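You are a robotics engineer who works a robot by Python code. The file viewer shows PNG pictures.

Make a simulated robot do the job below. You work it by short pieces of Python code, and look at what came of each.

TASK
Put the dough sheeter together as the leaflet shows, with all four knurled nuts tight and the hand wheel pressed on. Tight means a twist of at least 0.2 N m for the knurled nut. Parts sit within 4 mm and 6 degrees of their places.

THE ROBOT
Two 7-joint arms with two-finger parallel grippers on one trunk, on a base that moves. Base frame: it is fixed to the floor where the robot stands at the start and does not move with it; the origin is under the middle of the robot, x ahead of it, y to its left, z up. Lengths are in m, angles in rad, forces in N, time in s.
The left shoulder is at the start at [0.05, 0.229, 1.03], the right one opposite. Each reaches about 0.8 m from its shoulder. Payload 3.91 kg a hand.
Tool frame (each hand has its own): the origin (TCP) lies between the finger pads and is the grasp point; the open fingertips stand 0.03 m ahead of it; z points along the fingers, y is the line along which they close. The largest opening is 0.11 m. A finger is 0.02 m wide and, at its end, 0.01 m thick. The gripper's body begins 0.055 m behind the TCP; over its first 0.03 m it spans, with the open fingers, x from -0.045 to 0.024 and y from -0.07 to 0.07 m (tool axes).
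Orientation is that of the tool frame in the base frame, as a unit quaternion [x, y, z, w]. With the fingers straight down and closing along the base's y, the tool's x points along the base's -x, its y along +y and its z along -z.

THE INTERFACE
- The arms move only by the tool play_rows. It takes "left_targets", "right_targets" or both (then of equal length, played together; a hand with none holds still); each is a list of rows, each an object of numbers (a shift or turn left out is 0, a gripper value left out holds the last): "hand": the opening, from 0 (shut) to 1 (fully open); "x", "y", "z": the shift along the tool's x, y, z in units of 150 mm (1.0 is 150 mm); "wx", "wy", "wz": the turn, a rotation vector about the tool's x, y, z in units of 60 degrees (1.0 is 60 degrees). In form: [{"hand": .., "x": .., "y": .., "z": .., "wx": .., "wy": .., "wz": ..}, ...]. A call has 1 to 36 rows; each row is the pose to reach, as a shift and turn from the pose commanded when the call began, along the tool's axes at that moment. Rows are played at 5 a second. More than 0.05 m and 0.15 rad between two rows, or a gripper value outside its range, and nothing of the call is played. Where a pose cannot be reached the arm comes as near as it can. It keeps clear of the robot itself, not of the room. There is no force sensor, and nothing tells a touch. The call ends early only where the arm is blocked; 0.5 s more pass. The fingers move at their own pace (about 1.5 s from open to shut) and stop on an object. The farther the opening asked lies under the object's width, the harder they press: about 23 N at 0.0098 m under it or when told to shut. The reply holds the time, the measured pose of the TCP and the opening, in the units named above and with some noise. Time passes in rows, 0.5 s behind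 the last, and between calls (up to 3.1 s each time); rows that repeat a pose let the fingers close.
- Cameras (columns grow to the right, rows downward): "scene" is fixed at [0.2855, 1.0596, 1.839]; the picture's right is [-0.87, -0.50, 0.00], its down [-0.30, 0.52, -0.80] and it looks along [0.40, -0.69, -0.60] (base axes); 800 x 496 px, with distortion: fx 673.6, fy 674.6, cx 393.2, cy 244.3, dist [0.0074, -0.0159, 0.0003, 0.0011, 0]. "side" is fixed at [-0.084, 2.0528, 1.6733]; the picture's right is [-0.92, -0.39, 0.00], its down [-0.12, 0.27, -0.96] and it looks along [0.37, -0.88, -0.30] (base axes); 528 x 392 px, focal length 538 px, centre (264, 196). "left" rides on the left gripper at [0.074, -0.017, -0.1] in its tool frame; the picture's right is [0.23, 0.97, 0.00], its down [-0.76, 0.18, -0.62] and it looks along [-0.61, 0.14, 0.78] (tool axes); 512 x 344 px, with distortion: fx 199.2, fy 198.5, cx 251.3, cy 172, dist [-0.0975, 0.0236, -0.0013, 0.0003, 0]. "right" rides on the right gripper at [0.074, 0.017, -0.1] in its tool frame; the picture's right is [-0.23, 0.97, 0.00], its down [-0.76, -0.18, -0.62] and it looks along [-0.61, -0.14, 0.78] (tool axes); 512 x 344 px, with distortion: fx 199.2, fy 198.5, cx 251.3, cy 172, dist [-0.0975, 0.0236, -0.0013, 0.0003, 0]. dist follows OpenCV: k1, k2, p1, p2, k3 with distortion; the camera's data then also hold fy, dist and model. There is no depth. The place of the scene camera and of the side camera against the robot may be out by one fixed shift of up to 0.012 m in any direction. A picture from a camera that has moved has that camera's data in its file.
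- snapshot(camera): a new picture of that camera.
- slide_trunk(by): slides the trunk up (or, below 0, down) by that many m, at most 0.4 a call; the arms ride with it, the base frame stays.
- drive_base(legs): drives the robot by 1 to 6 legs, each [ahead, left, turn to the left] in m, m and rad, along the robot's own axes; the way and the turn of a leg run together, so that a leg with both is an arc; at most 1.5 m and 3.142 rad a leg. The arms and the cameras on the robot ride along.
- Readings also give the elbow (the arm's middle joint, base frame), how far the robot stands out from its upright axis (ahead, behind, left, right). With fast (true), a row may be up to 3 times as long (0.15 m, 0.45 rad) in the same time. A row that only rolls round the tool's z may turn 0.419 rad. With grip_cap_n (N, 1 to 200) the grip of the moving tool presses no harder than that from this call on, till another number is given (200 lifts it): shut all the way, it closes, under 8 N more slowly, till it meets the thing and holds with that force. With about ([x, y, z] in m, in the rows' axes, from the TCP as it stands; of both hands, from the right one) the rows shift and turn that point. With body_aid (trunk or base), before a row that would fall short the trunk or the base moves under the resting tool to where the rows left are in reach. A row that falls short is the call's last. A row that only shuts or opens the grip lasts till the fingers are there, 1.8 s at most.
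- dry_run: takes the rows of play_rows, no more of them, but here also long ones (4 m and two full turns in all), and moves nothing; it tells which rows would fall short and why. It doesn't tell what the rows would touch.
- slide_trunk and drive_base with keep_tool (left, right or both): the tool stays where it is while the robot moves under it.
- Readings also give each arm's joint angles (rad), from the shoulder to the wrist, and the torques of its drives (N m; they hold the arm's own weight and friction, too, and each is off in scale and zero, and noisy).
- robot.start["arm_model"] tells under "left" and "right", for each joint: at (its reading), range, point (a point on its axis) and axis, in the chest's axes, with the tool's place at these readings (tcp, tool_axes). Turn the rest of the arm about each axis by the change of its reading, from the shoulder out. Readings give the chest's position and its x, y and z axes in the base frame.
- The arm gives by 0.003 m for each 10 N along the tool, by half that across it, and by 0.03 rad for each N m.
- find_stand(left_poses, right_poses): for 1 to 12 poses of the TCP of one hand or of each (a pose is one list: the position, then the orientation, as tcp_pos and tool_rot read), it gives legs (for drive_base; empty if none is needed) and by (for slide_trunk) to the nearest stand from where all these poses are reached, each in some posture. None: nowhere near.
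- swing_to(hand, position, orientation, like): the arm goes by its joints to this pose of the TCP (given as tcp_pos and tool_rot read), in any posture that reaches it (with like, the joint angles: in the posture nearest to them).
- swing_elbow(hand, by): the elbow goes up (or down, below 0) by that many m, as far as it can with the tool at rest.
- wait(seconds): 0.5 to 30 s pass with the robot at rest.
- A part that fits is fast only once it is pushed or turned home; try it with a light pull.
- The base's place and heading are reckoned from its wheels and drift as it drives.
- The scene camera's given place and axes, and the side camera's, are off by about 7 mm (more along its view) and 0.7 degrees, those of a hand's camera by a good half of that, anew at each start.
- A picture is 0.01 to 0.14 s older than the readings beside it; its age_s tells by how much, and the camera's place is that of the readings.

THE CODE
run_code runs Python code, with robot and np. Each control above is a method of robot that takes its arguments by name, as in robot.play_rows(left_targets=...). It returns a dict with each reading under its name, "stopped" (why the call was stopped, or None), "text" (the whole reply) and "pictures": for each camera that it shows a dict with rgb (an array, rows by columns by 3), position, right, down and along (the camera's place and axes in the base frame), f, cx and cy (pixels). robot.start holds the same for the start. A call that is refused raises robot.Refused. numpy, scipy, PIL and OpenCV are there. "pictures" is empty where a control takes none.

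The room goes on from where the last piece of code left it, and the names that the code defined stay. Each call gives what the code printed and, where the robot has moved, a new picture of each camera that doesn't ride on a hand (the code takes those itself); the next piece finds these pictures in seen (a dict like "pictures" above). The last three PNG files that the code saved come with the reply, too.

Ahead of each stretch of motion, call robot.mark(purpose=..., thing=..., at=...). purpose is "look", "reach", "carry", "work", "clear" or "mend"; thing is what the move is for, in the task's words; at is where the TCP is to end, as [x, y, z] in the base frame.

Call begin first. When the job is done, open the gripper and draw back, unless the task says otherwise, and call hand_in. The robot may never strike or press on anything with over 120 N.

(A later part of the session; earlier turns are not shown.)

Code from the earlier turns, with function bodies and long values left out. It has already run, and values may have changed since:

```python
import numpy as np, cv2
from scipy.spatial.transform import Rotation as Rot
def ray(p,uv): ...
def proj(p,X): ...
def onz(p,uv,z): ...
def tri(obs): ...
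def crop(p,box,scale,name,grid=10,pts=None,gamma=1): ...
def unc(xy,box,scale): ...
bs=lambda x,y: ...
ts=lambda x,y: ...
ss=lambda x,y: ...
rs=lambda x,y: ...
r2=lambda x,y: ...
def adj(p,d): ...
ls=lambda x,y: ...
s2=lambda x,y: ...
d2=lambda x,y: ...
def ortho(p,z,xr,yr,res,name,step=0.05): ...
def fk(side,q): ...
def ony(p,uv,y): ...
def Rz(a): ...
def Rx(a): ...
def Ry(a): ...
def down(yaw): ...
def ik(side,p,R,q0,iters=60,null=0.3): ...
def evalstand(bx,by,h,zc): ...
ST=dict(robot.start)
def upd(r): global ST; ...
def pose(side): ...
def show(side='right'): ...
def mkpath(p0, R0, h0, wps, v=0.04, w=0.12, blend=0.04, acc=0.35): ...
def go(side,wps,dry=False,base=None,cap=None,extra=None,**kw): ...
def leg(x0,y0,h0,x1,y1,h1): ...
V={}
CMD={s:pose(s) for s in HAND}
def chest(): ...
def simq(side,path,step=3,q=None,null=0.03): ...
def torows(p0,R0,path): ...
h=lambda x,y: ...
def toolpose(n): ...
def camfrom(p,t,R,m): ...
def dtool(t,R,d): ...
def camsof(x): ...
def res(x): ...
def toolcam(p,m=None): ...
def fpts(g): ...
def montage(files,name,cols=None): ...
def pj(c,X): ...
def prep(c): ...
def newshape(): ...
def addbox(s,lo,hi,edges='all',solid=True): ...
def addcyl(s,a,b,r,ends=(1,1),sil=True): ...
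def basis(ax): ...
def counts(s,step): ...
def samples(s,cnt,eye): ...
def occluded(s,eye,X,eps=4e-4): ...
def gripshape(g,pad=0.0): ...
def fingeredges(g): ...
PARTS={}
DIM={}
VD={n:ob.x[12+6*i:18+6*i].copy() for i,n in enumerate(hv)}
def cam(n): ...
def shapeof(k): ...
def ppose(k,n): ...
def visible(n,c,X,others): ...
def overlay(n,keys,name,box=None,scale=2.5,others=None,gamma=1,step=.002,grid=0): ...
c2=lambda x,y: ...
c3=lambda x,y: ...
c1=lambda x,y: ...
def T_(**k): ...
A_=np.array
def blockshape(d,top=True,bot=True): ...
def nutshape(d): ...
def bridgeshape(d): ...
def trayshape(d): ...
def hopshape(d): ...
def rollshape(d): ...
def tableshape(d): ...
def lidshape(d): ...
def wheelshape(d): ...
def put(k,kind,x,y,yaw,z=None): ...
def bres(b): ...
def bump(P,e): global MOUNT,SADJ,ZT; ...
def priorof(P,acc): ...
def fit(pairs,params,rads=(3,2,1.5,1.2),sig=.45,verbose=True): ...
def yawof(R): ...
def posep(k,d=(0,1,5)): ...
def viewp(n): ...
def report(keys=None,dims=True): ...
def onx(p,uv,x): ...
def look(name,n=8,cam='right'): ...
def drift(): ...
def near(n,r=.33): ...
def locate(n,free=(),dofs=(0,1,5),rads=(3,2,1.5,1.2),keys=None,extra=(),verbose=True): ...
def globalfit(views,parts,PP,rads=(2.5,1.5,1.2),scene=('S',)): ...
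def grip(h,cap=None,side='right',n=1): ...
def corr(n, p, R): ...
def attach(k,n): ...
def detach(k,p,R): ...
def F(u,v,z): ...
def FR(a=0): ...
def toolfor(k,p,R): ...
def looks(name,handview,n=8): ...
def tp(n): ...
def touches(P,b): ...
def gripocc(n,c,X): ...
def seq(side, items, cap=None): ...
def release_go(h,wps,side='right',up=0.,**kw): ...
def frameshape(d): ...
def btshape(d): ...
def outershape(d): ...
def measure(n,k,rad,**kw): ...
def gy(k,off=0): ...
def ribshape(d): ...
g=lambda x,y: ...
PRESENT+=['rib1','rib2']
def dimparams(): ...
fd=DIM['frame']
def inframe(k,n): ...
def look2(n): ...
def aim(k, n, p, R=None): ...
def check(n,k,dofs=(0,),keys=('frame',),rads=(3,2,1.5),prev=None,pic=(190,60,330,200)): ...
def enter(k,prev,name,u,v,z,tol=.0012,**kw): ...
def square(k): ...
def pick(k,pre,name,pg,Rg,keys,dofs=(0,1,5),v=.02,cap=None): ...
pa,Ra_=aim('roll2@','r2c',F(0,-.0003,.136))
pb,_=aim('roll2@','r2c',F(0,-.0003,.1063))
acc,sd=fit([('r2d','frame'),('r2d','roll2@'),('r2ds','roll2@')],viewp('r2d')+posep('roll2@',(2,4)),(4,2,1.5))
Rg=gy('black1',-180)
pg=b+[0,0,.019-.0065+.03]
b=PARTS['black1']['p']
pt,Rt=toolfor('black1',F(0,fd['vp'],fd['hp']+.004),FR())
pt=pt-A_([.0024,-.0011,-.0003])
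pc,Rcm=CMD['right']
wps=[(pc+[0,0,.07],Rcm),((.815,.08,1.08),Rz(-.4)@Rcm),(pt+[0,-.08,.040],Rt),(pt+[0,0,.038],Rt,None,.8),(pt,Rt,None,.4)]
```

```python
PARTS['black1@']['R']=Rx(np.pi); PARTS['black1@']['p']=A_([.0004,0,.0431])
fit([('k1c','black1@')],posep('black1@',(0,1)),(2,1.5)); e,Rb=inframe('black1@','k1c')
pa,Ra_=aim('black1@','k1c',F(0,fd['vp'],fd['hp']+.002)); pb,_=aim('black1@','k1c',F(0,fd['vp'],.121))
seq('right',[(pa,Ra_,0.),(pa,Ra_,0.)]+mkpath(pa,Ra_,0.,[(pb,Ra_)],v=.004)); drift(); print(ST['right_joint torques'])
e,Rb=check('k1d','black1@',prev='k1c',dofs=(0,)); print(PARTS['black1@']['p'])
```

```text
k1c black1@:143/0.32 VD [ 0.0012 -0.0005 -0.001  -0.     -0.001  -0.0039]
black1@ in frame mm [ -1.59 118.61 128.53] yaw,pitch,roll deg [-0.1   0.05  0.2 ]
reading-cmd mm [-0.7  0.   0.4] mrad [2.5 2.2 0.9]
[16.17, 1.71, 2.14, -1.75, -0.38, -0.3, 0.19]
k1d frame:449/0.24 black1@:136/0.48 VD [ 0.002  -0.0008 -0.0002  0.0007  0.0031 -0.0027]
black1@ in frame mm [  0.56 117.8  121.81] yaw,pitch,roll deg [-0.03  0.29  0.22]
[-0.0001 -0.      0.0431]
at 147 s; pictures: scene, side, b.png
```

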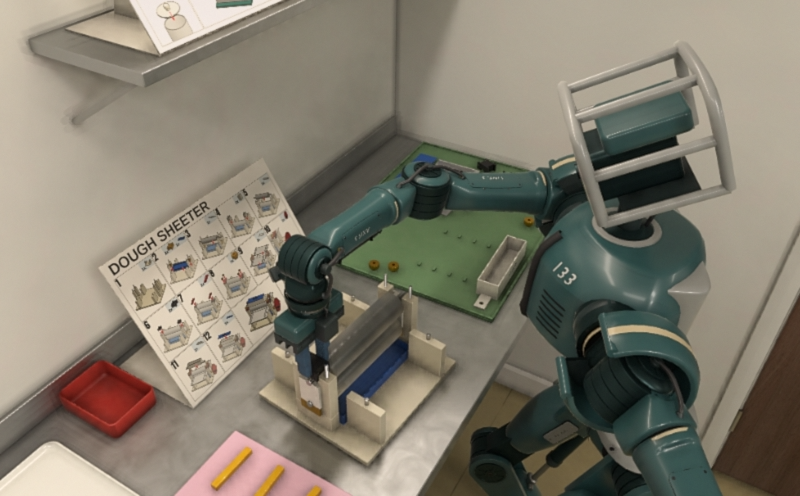

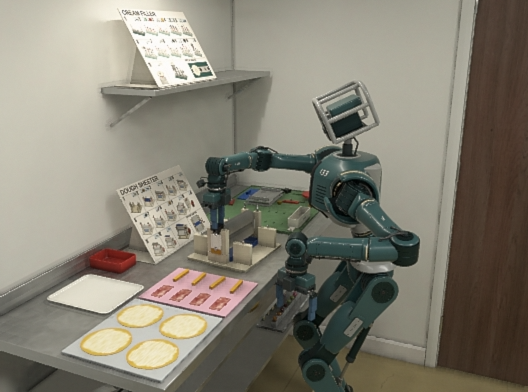

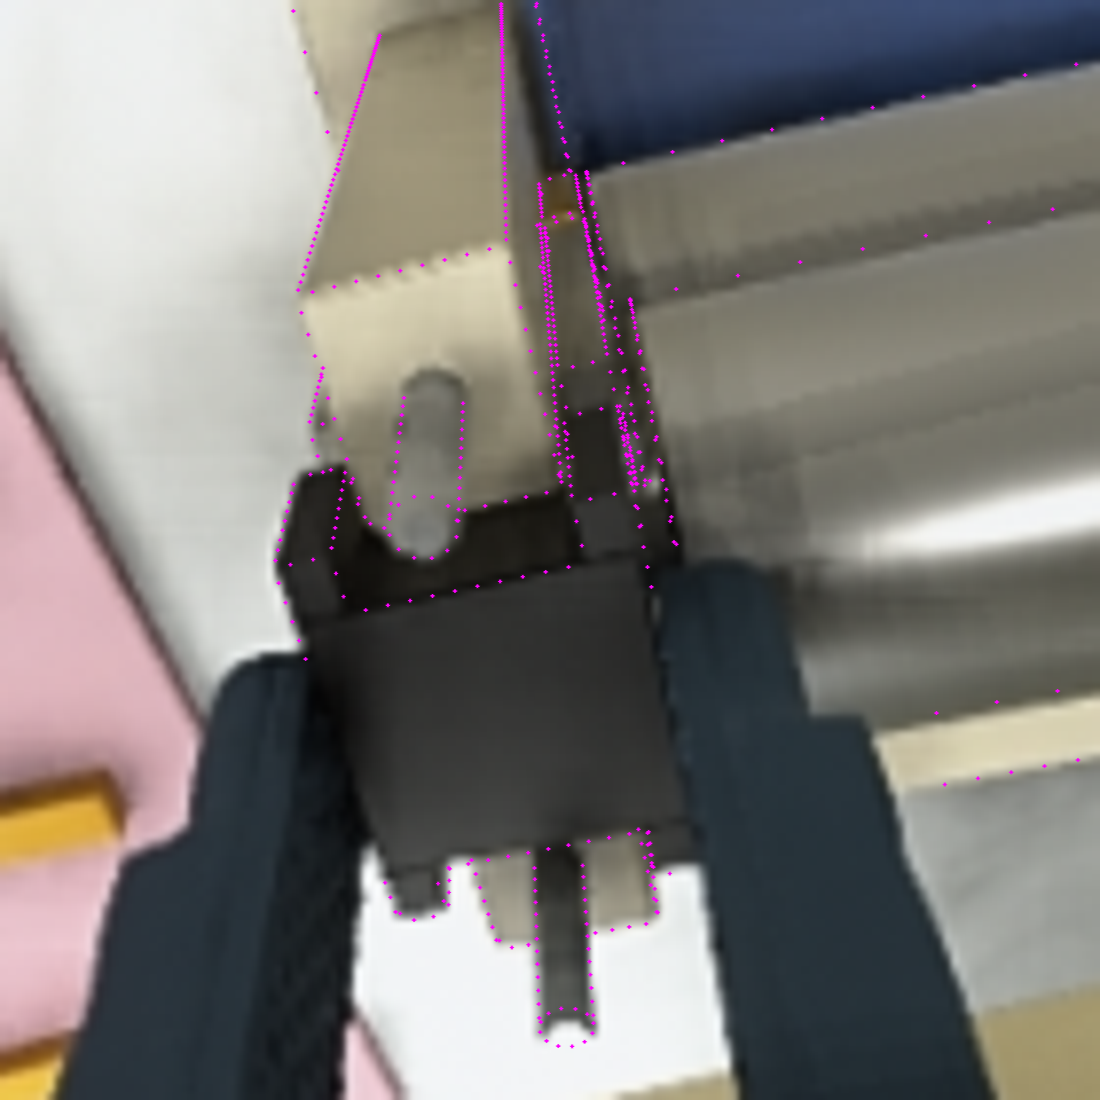

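```python
pc,Rcm=CMD['right']; robot.mark(purpose='clear',thing='black cap block',at=[float(pc[0]),float(pc[1]),1.07])
p1=pc+FR()@[-.0005,0,0]
seq('right',[(p1,Rcm,0.),(p1,Rcm,.37)]+mkpath(p1,Rcm,.37,[(p1+[0,0,.034],Rcm)],v=.03)); drift()
detach('black1',F(0,.118,.1075),FR())
look2('k1e'); looks('k1es','k1e',12); locate('k1e',keys=['frame'])
fit([('k1e','black1!'),('k1es','black1!')],posep('black1!',(0,1,2,3,4)),(3,2,1.5)); inframe('black1!','k1e')
overlay('k1e',PRESENT,'/tmp/c/1.bmp',(200,50,310,170),7,step=.002,gamma=.8); overlay('k1es',PRESENT,'/tmp/c/2.bmp',(285,340,355,420),10.5,step=.003,gamma=.8); montage(['/tmp/c/1.bmp','/tmp/c/2.bmp'],'a.png')
```

```text
reading-cmd mm [-2.3  0.1 -1.3] mrad [0.5 2.3 0.9]
k1e frame:530/0.22 VD [ 0.0024 -0.0004 -0.0013 -0.0009  0.0029 -0.0036]
k1e black1!:142/0.28 VD [ 0.0024 -0.0004 -0.0013 -0.0009  0.0029 -0.0036]
k1es black1!:62/0.29 VD None
black1! in frame mm [ -0.51 118.62 108.9 ] yaw,pitch,roll deg [-0.01  2.    0.03]
at 149 s; pictures: scene, side, a.png
```

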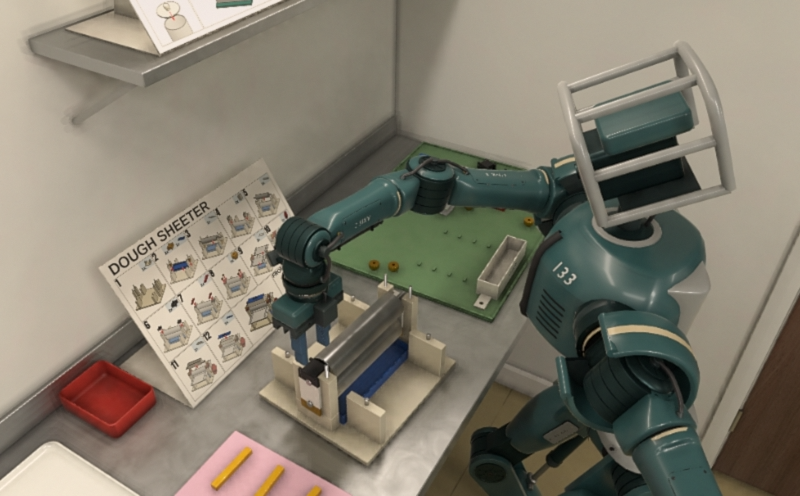

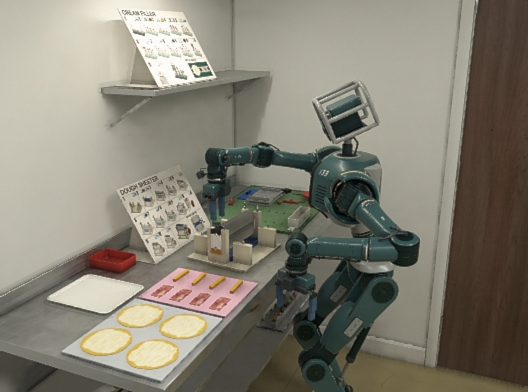

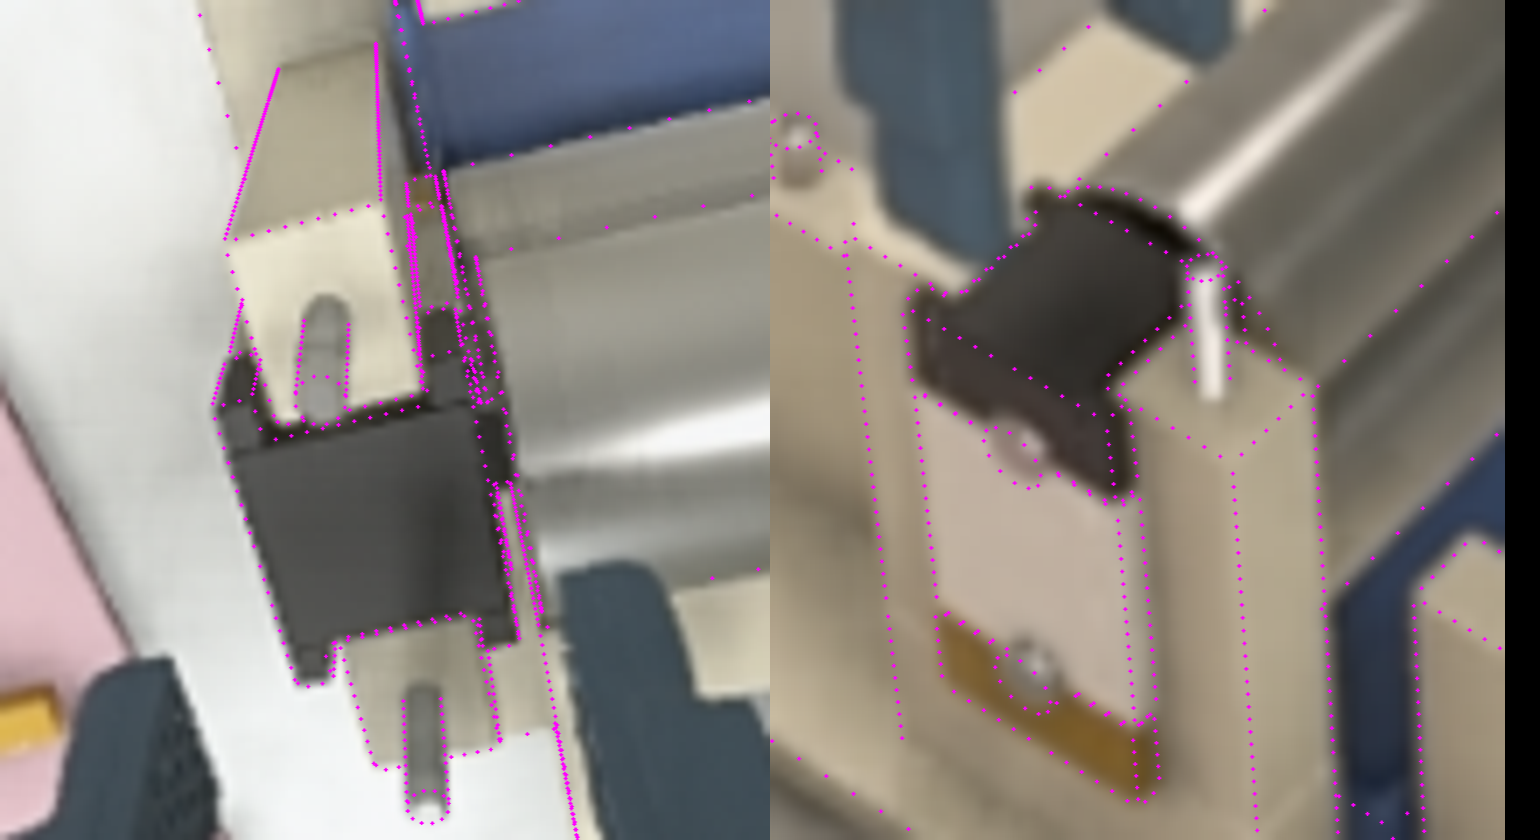

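```python
PARTS['black1!']['R']=FR(); PARTS['black1!']['p']=F(0,.1185,.108)
def tiltgrasp(k,deg,depth):
    b=PARTS[k]['p']; Rb=PARTS[k]['R']; Rg=Rot.from_rotvec(Rb[:,1]*np.radians(-deg)).as_matrix()@gy(k,-180)
    tip=b+Rb@[-.002,0,DIM[PARTS[k]['kind']]['H']-depth]; return tip-Rg[:,2]*.03,Rg
pg,Rg=tiltgrasp('black2',18,.0055); ppre=pg-Rg[:,2]*.04; print(pg,Rg[:,2])
HULL=A_([[sx*.024,sy*.057,z] for sx in(-1,1) for sy in(-1,1) for z in(-.055,-.1)]+[[.098,.033,-.118],[.085,.035,-.097],[.08,.035,-.13],[-.045,.025,-.062],[-.045,-.025,-.062]])
print('nearest to wall',(pg+HULL@Rg.T)[:,1].min(),(ppre+HULL@Rg.T)[:,1].min())
pc,Rcm=CMD['right']
wps=[((.775,.22,1.08),Rcm,.38),((.82,-.15,1.05),Rz(-.1)@Rcm,.38),(ppre+[-.01,.03,.045],Rg,.38),(ppre,Rg,.38,.6)]
path=go('right',wps+[(pg,Rg)],dry=True,blend=.06); simq('right',path,8)
print(min((p+HULL@R.T)[:,1].min() for p,R,_ in path))
```

```text
[ 0.8256 -0.4583  0.9088] [ 0.2807 -0.1291 -0.9511]
nearest to wall -0.5125099263916881 -0.5073449993772826
29 rows: every row is in reach
[0.753 0.463 1.072] e 0.0000 [ 1.81 -0.22 -1.53  0.82 -1.39  1.72  1.61] elb [0.71 0.17 1.21]
[0.781 0.172 1.076] e 0.0000 [ 1.98  0.78 -1.65  1.94 -1.22  1.66  1.72] elb [ 0.77 -0.13  1.23]
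[ 0.817 -0.142  1.049] e 0.0000 [ 1.96  1.71 -1.58  2.02 -1.45  1.93  0.98] elb [ 0.6  -0.32  1.13]
[ 0.808 -0.433  0.976] e 0.0000 [ 1.65  2.17 -1.54  1.58 -1.7   1.37  0.29] elb [ 0.46 -0.34  1.13]
[ 0.826 -0.458  0.909] e 0.0000 [ 1.61  2.08 -1.74  1.41 -1.64  1.12  0.22] elb [ 0.49 -0.35  1.13]
-0.5125099263916881
at 149 s; pictures: scene, side
```

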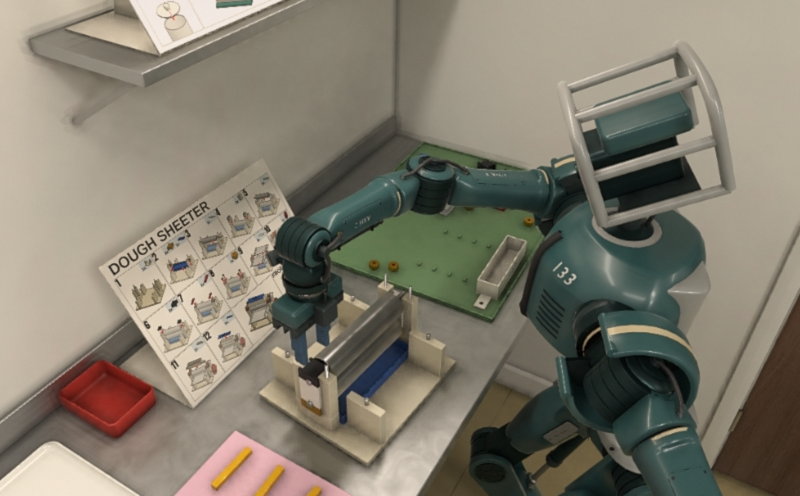

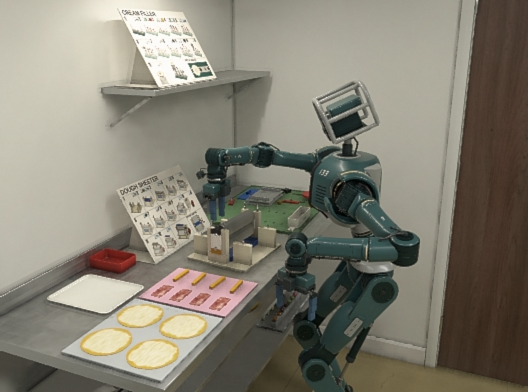

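```python
robot.mark(purpose='reach',thing='black cap block',at=[float(a) for a in pg])
go('right',wps,blend=.06); show(); drift()
look2('k2a'); locate('k2a',free=['black2'],keys=['black2','rib1','nutC','bridge1','nutD','table1','wheel']); report(['black2'],False); overlay('k2a',PRESENT,'a.png',(0,0,512,260),2.9,gamma=.8,step=.003)
```

```text
t 154.8 right [ 0.8148 -0.4552  0.9484] x [ 0.862  -0.3981  0.3138] z [ 0.2841 -0.1333 -0.9495] gap 0.0405 
  q [1.817, 2.138, -1.67, 1.468, -1.78, 1.354, 0.208] tau [-3.13, -4.48, 4.28, 1.03, -0.06, -0.36, 0.28] elbow [0.4749, -0.3417, 1.1053] chest [0.3467, 0.1512, 1.1411]
reading-cmd mm [ 0.5 -2.1  1.6] mrad [-3.7 -3.9 -2.1]
k2a black2:137/0.21 table1:334/0.28 VD [ 0.0008 -0.0003  0.0002  0.004   0.0016 -0.0012]
  black2 [ 0.8367 -0.4609  0.8666] yaw -23.82
at 155 s; pictures: scene, side, a.png
```

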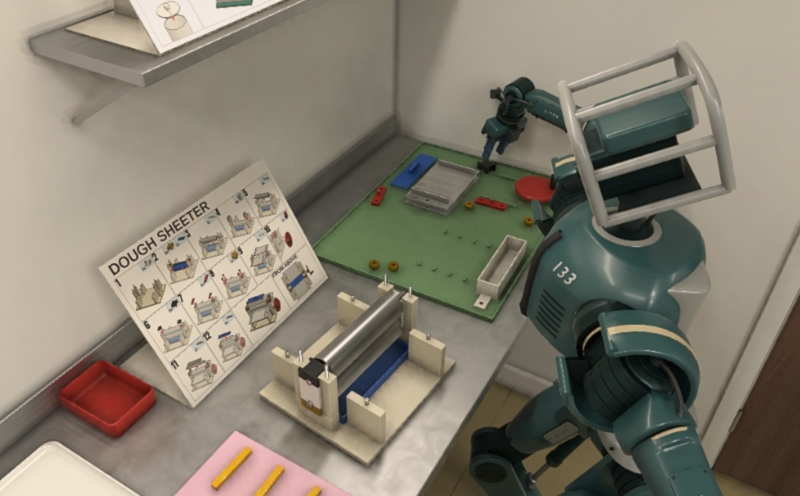

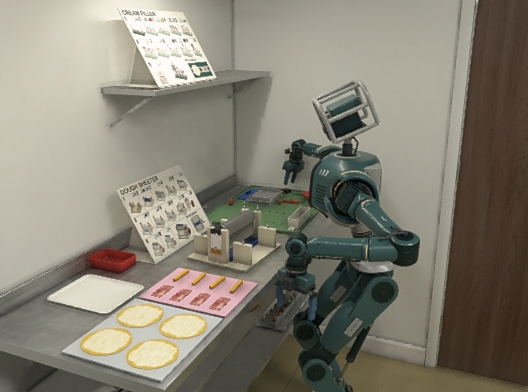

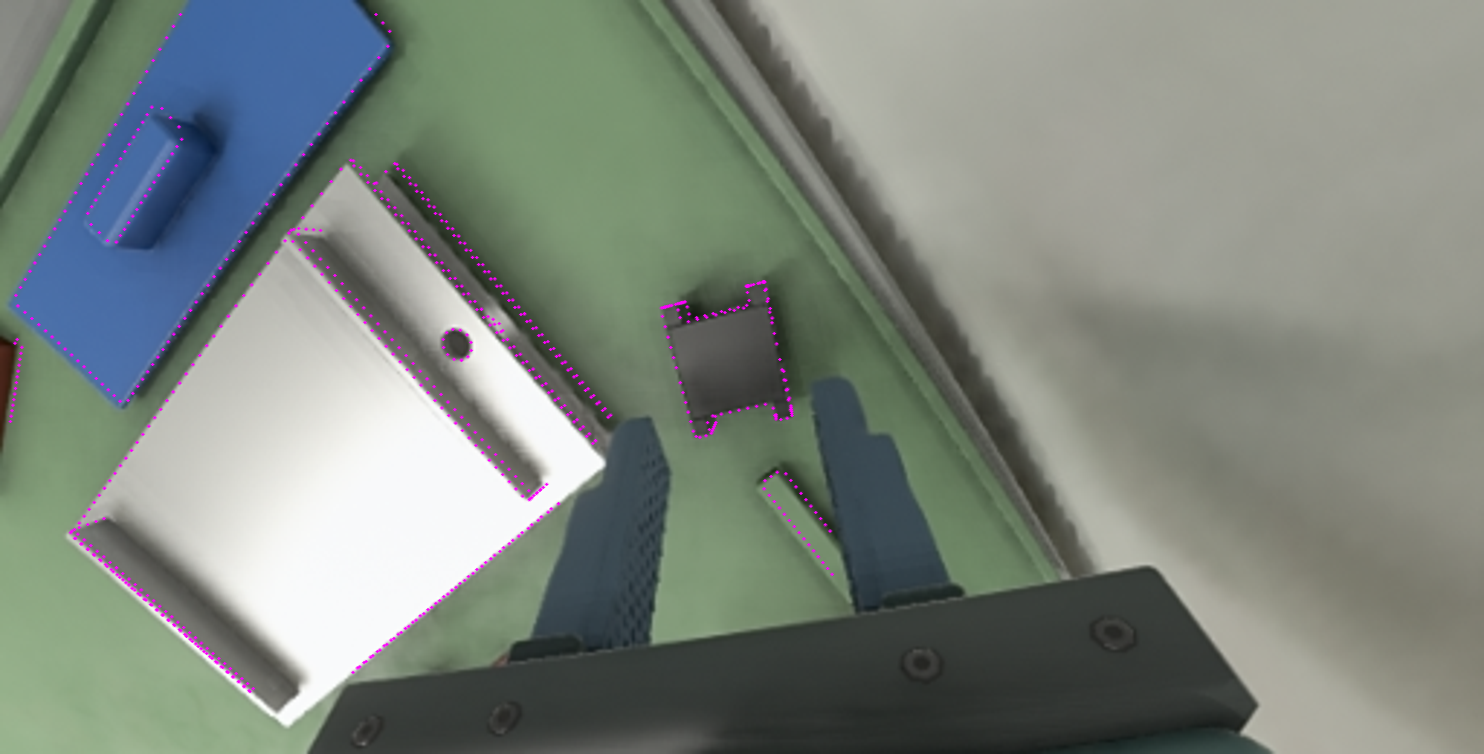

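```python
pg,Rg=tiltgrasp('black2',18,.0055)
pick('black2','k2a','k2b',pg,Rg,['black2','table1','rib2'],v=.015)
pt,Rt=toolfor('black2',F(0,-fd['vp']-.0003,.1365),FR()); pt=pt-A_([.0018,-.0008,-.0004]); pc,Rcm=CMD['right']
robot.mark(purpose='carry',thing='black cap block',at=[float(pt[0]),float(pt[1]),1.036])
wps=[(pc+[-.015,.008,.06],Rcm),((.82,-.28,1.05),Rz(.2)@Rcm),((.785,0,1.08),Rt),(pt+[.01,-.07,.032],Rt),(pt+[0,0,.028],Rt,None,.8),(pt,Rt,None,.4)]
path=go('right',wps,dry=True,blend=.05); simq('right',path,6); overlay('k2b',V['k2b']['parts'],'a.png',(140,0,450,220),4.8,gamma=.8,step=.003)
```

```text
reading-cmd mm [-1.5 -1.6 -0.7] mrad [ 1.8 -2.  -1.8]
gap 0.0315
k2b black2:126/0.20 table1:241/0.38 rib2:8/0.73 VD [-0.0008 -0.0001  0.0005 -0.0014  0.0006 -0.0025]
  black2 [ 0.8366 -0.4612  0.8666] yaw -24.04
black2 in tool [-0.001  -0.0004  0.0444] [-3.0982 -0.005  -0.4957]
25 rows: every row is in reach
[ 0.824 -0.455  0.915] e 0.0000 [ 1.82  2.11 -1.78  1.43 -1.76  1.25  0.19] elb [ 0.48 -0.34  1.1 ]
[ 0.818 -0.308  1.036] e 0.0000 [ 1.58  2.12 -1.33  1.92 -1.64  1.52  0.48] elb [ 0.47 -0.35  1.15]
[ 0.795 -0.078  1.072] e 0.0000 [ 1.4   1.69 -0.95  2.35 -1.54  1.78  1.22] elb [ 0.61 -0.32  1.16]
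[0.732 0.148 1.083] e 0.0000 [ 1.8   0.76 -1.33  2.28 -1.46  1.92  2.05] elb [ 0.78 -0.12  1.2 ]
[0.714 0.237 1.052] e 0.0000 [ 1.99  0.46 -1.66  2.11 -1.46  1.65  2.16] elb [ 0.78 -0.03  1.26]
at 157 s; pictures: scene, side, a.png
```

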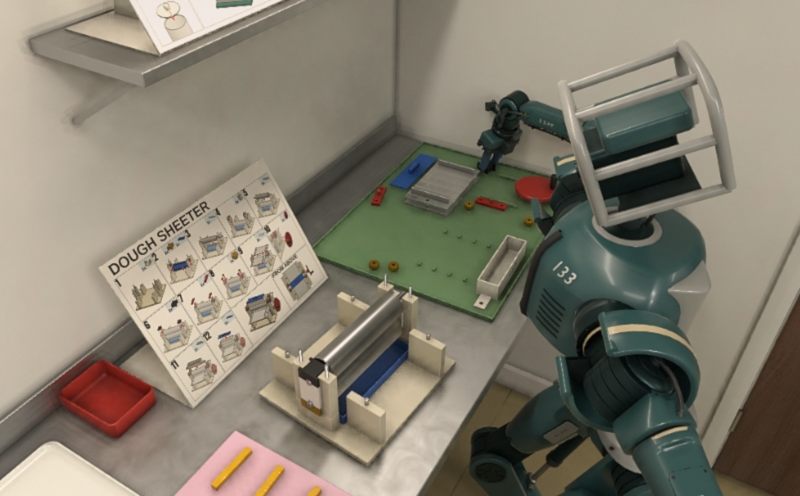

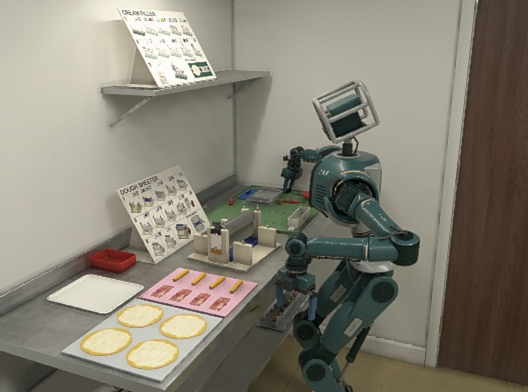

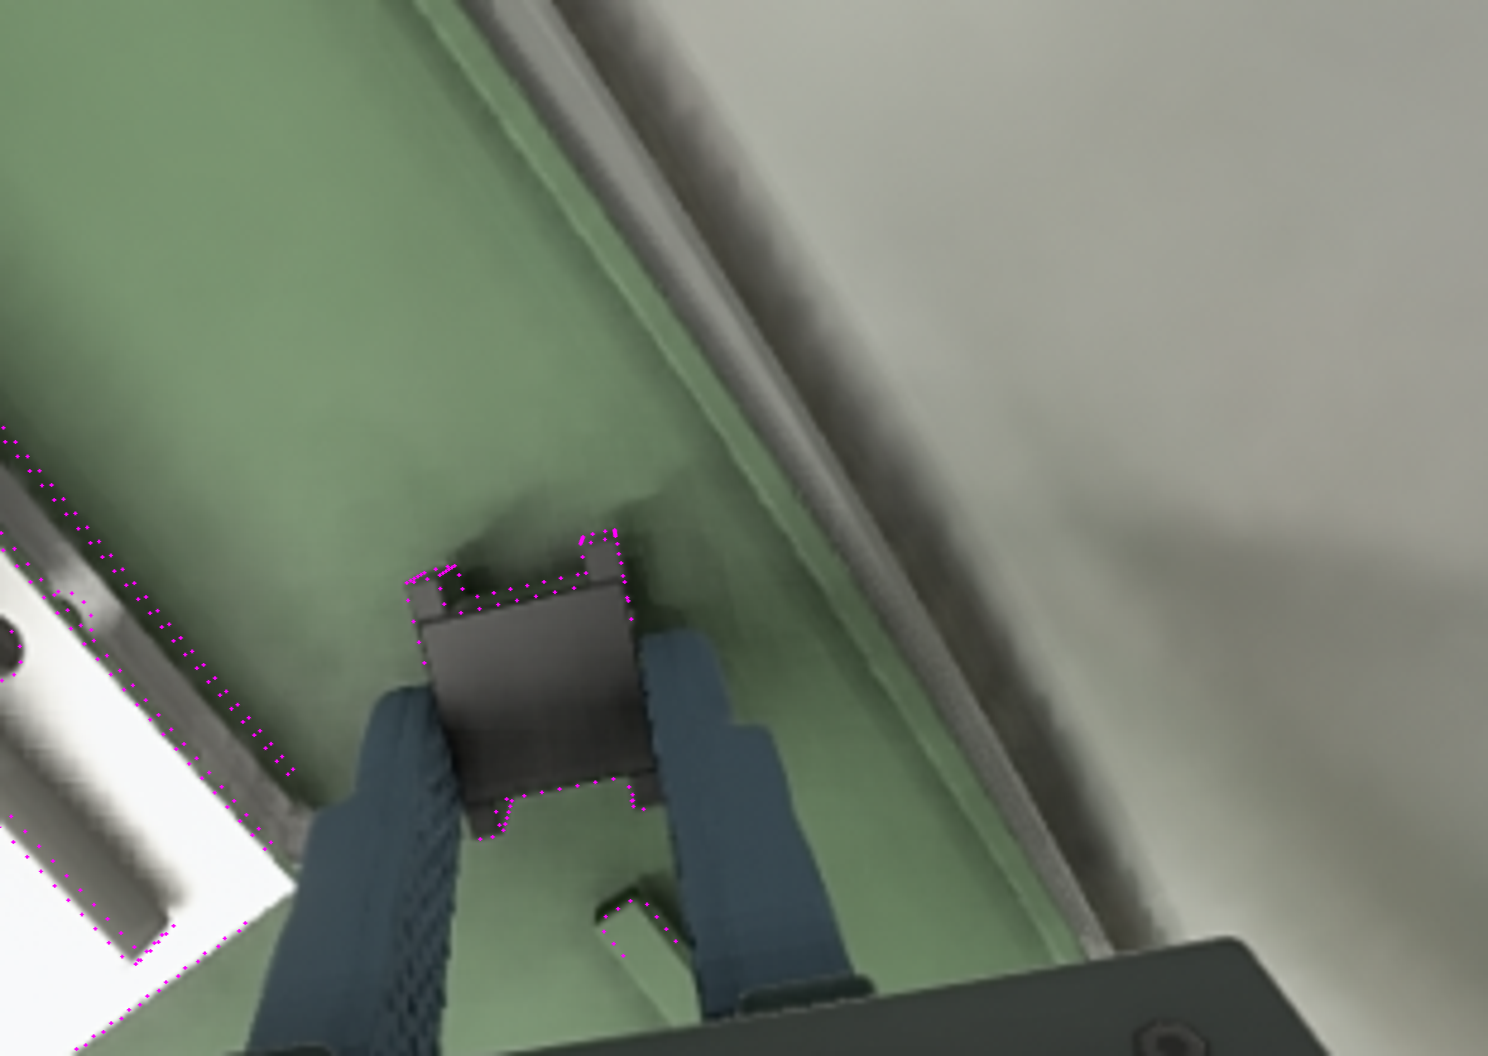

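```python
go('right',wps,blend=.05); show(); drift()
e,Rb=check('k2c','black2@',dofs=(0,1,4),rads=(4,3,2,1.5),pic=(180,60,340,220)); print(PARTS['black2@']['p'])
```

```text
t 162.1 right [0.7127 0.2353 1.0501] x [ 0.9447 -0.0991  0.3127] z [ 0.3104 -0.0381 -0.9498] gap 0.0311 
  q [1.955, 0.459, -1.625, 2.112, -1.475, 1.682, 2.173] tau [12.41, 0.51, 3.33, -2.59, -0.31, 0.16, 0.29] elbow [0.7816, -0.0287, 1.2466] chest [0.3473, 0.1511, 1.1406]
reading-cmd mm [-1.3 -1.2 -1.8] mrad [-0.9 -0.7  0.3]
k2c frame:760/0.26 black2@:125/0.27 VD [ 0.0006 -0.0008 -0.0015  0.0009 -0.0032 -0.0018]
black2@ in frame mm [  -1.04 -118.4   135.44] yaw,pitch,roll deg [-0.1   0.39  0.07]
[-0.001  -0.0004  0.0444]
at 162 s; pictures: scene, side, b.png
```

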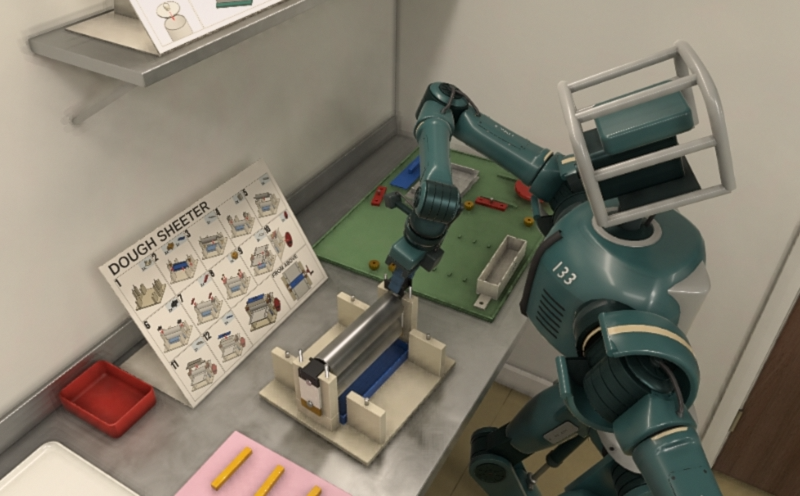

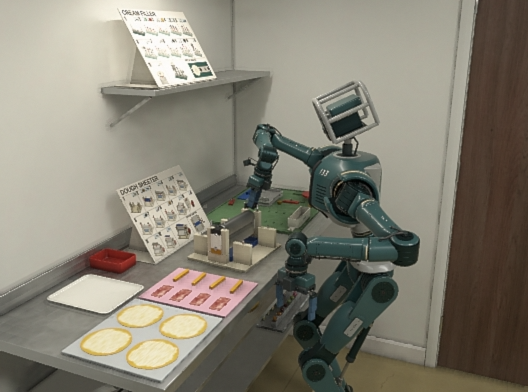

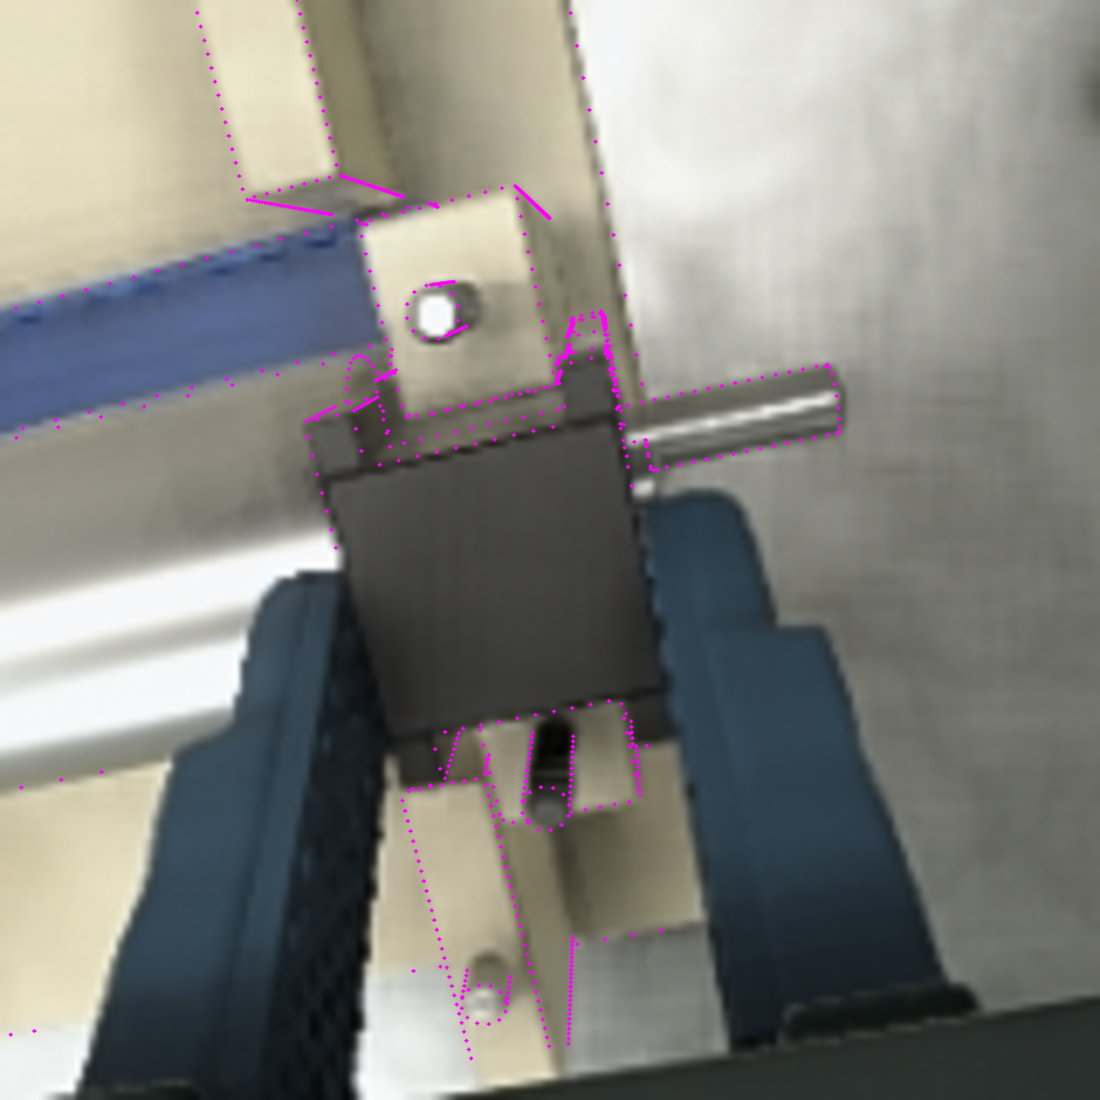

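```python
pa,Ra_=aim('black2@','k2c',F(-.0001,-fd['vp']-.0003,.132)); pb,_=aim('black2@','k2c',F(-.0001,-fd['vp']-.0003,.1208))
go('right',[(pa,Ra_),(pb,Ra_)],v=.004,blend=.002); drift(); print(ST['right_joint torques'])
e,Rb=check('k2d','black2@',prev='k2c',dofs=(0,2,4),pic=(180,60,340,220)); print(PARTS['black2@']['p'])
```

```text
reading-cmd mm [-1.5 -1.5 -1.2] mrad [-0.9 -0.7  0.3]
[12.29, -0.06, 3.26, -2.69, -0.39, 0.33, 0.26]
k2d frame:741/0.30 black2@:126/0.23 VD [-0.     -0.0011 -0.0012  0.0006 -0.0007 -0.0005]
black2@ in frame mm [  -0.87 -118.71  121.69] yaw,pitch,roll deg [-0.03  1.07  0.03]
[-0.0009 -0.0004  0.0438]
at 164 s; pictures: scene, side, b.png
```

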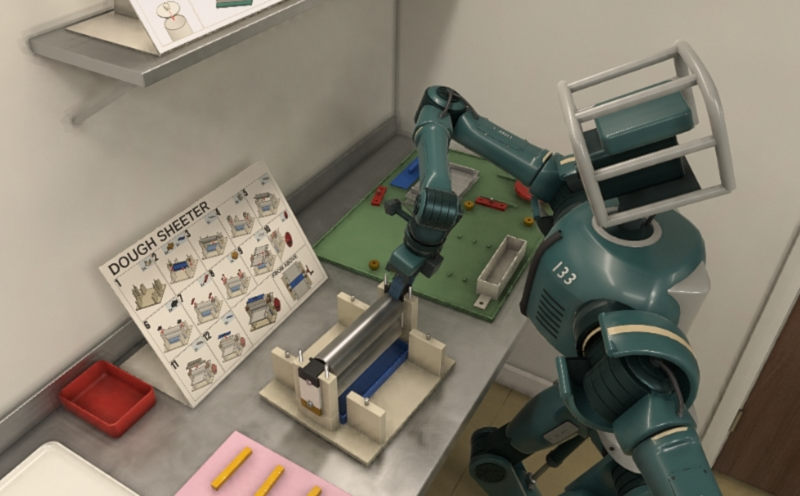

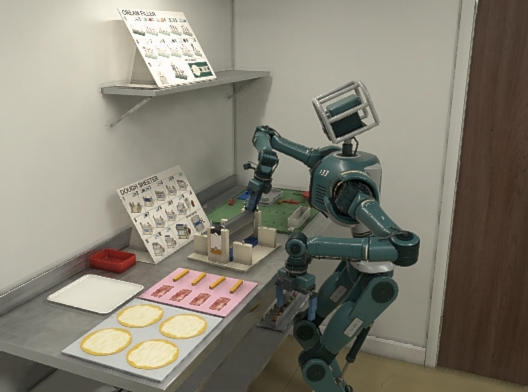

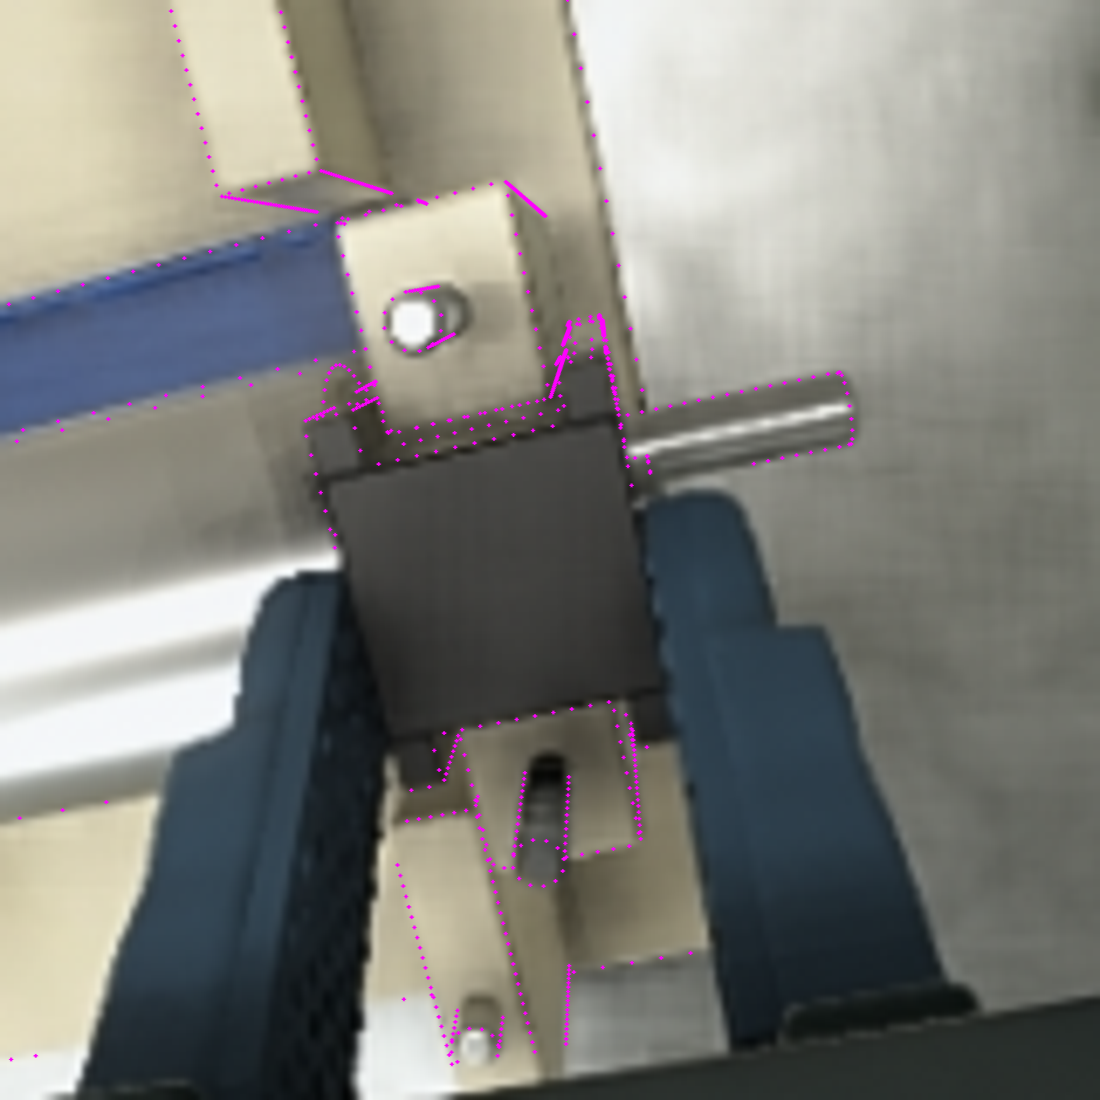

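```python
pc,Rcm=CMD['right']; robot.mark(purpose='clear',thing='black cap block',at=[float(pc[0]),float(pc[1]),1.075])
p1=pc+FR()@[.0005,.0002,0]
seq('right',[(p1,Rcm,0.),(p1,Rcm,.37)]+mkpath(p1,Rcm,.37,[(p1+[0,0,.036],Rcm)],v=.03)); drift()
detach('black2',F(0,-.1183,.108),FR())
look2('k2e'); looks('k2es','k2e',12); locate('k2e',keys=['frame'])
fit([('k2e','black2!'),('k2es','black2!')],posep('black2!',(0,1,2,3,4)),(3,2,1.5)); e,_=inframe('black2!','k2e')
overlay('k2e',PRESENT,'/tmp/c/1.bmp',(200,60,310,180),7,step=.002,gamma=.8); overlay('k2es',PRESENT,'/tmp/c/2.bmp',(362,265,432,345),10.5,step=.003,gamma=.8); montage(['/tmp/c/1.bmp','/tmp/c/2.bmp'],'a.png')
```

```text
reading-cmd mm [-2.6 -1.5 -1.8] mrad [ 1.1 -0.8  0.7]
k2e frame:805/0.26 VD [ 0.0004 -0.0009 -0.0007  0.0007  0.0003  0.0013]
k2e black2!:115/0.23 VD [ 0.0004 -0.0009 -0.0007  0.0007  0.0003  0.0013]
k2es black2!:43/0.23 VD None
black2! in frame mm [   0.2  -118.89  108.06] yaw,pitch,roll deg [-0.03 -3.18 -0.25]
at 166 s; pictures: scene, side, a.png
```

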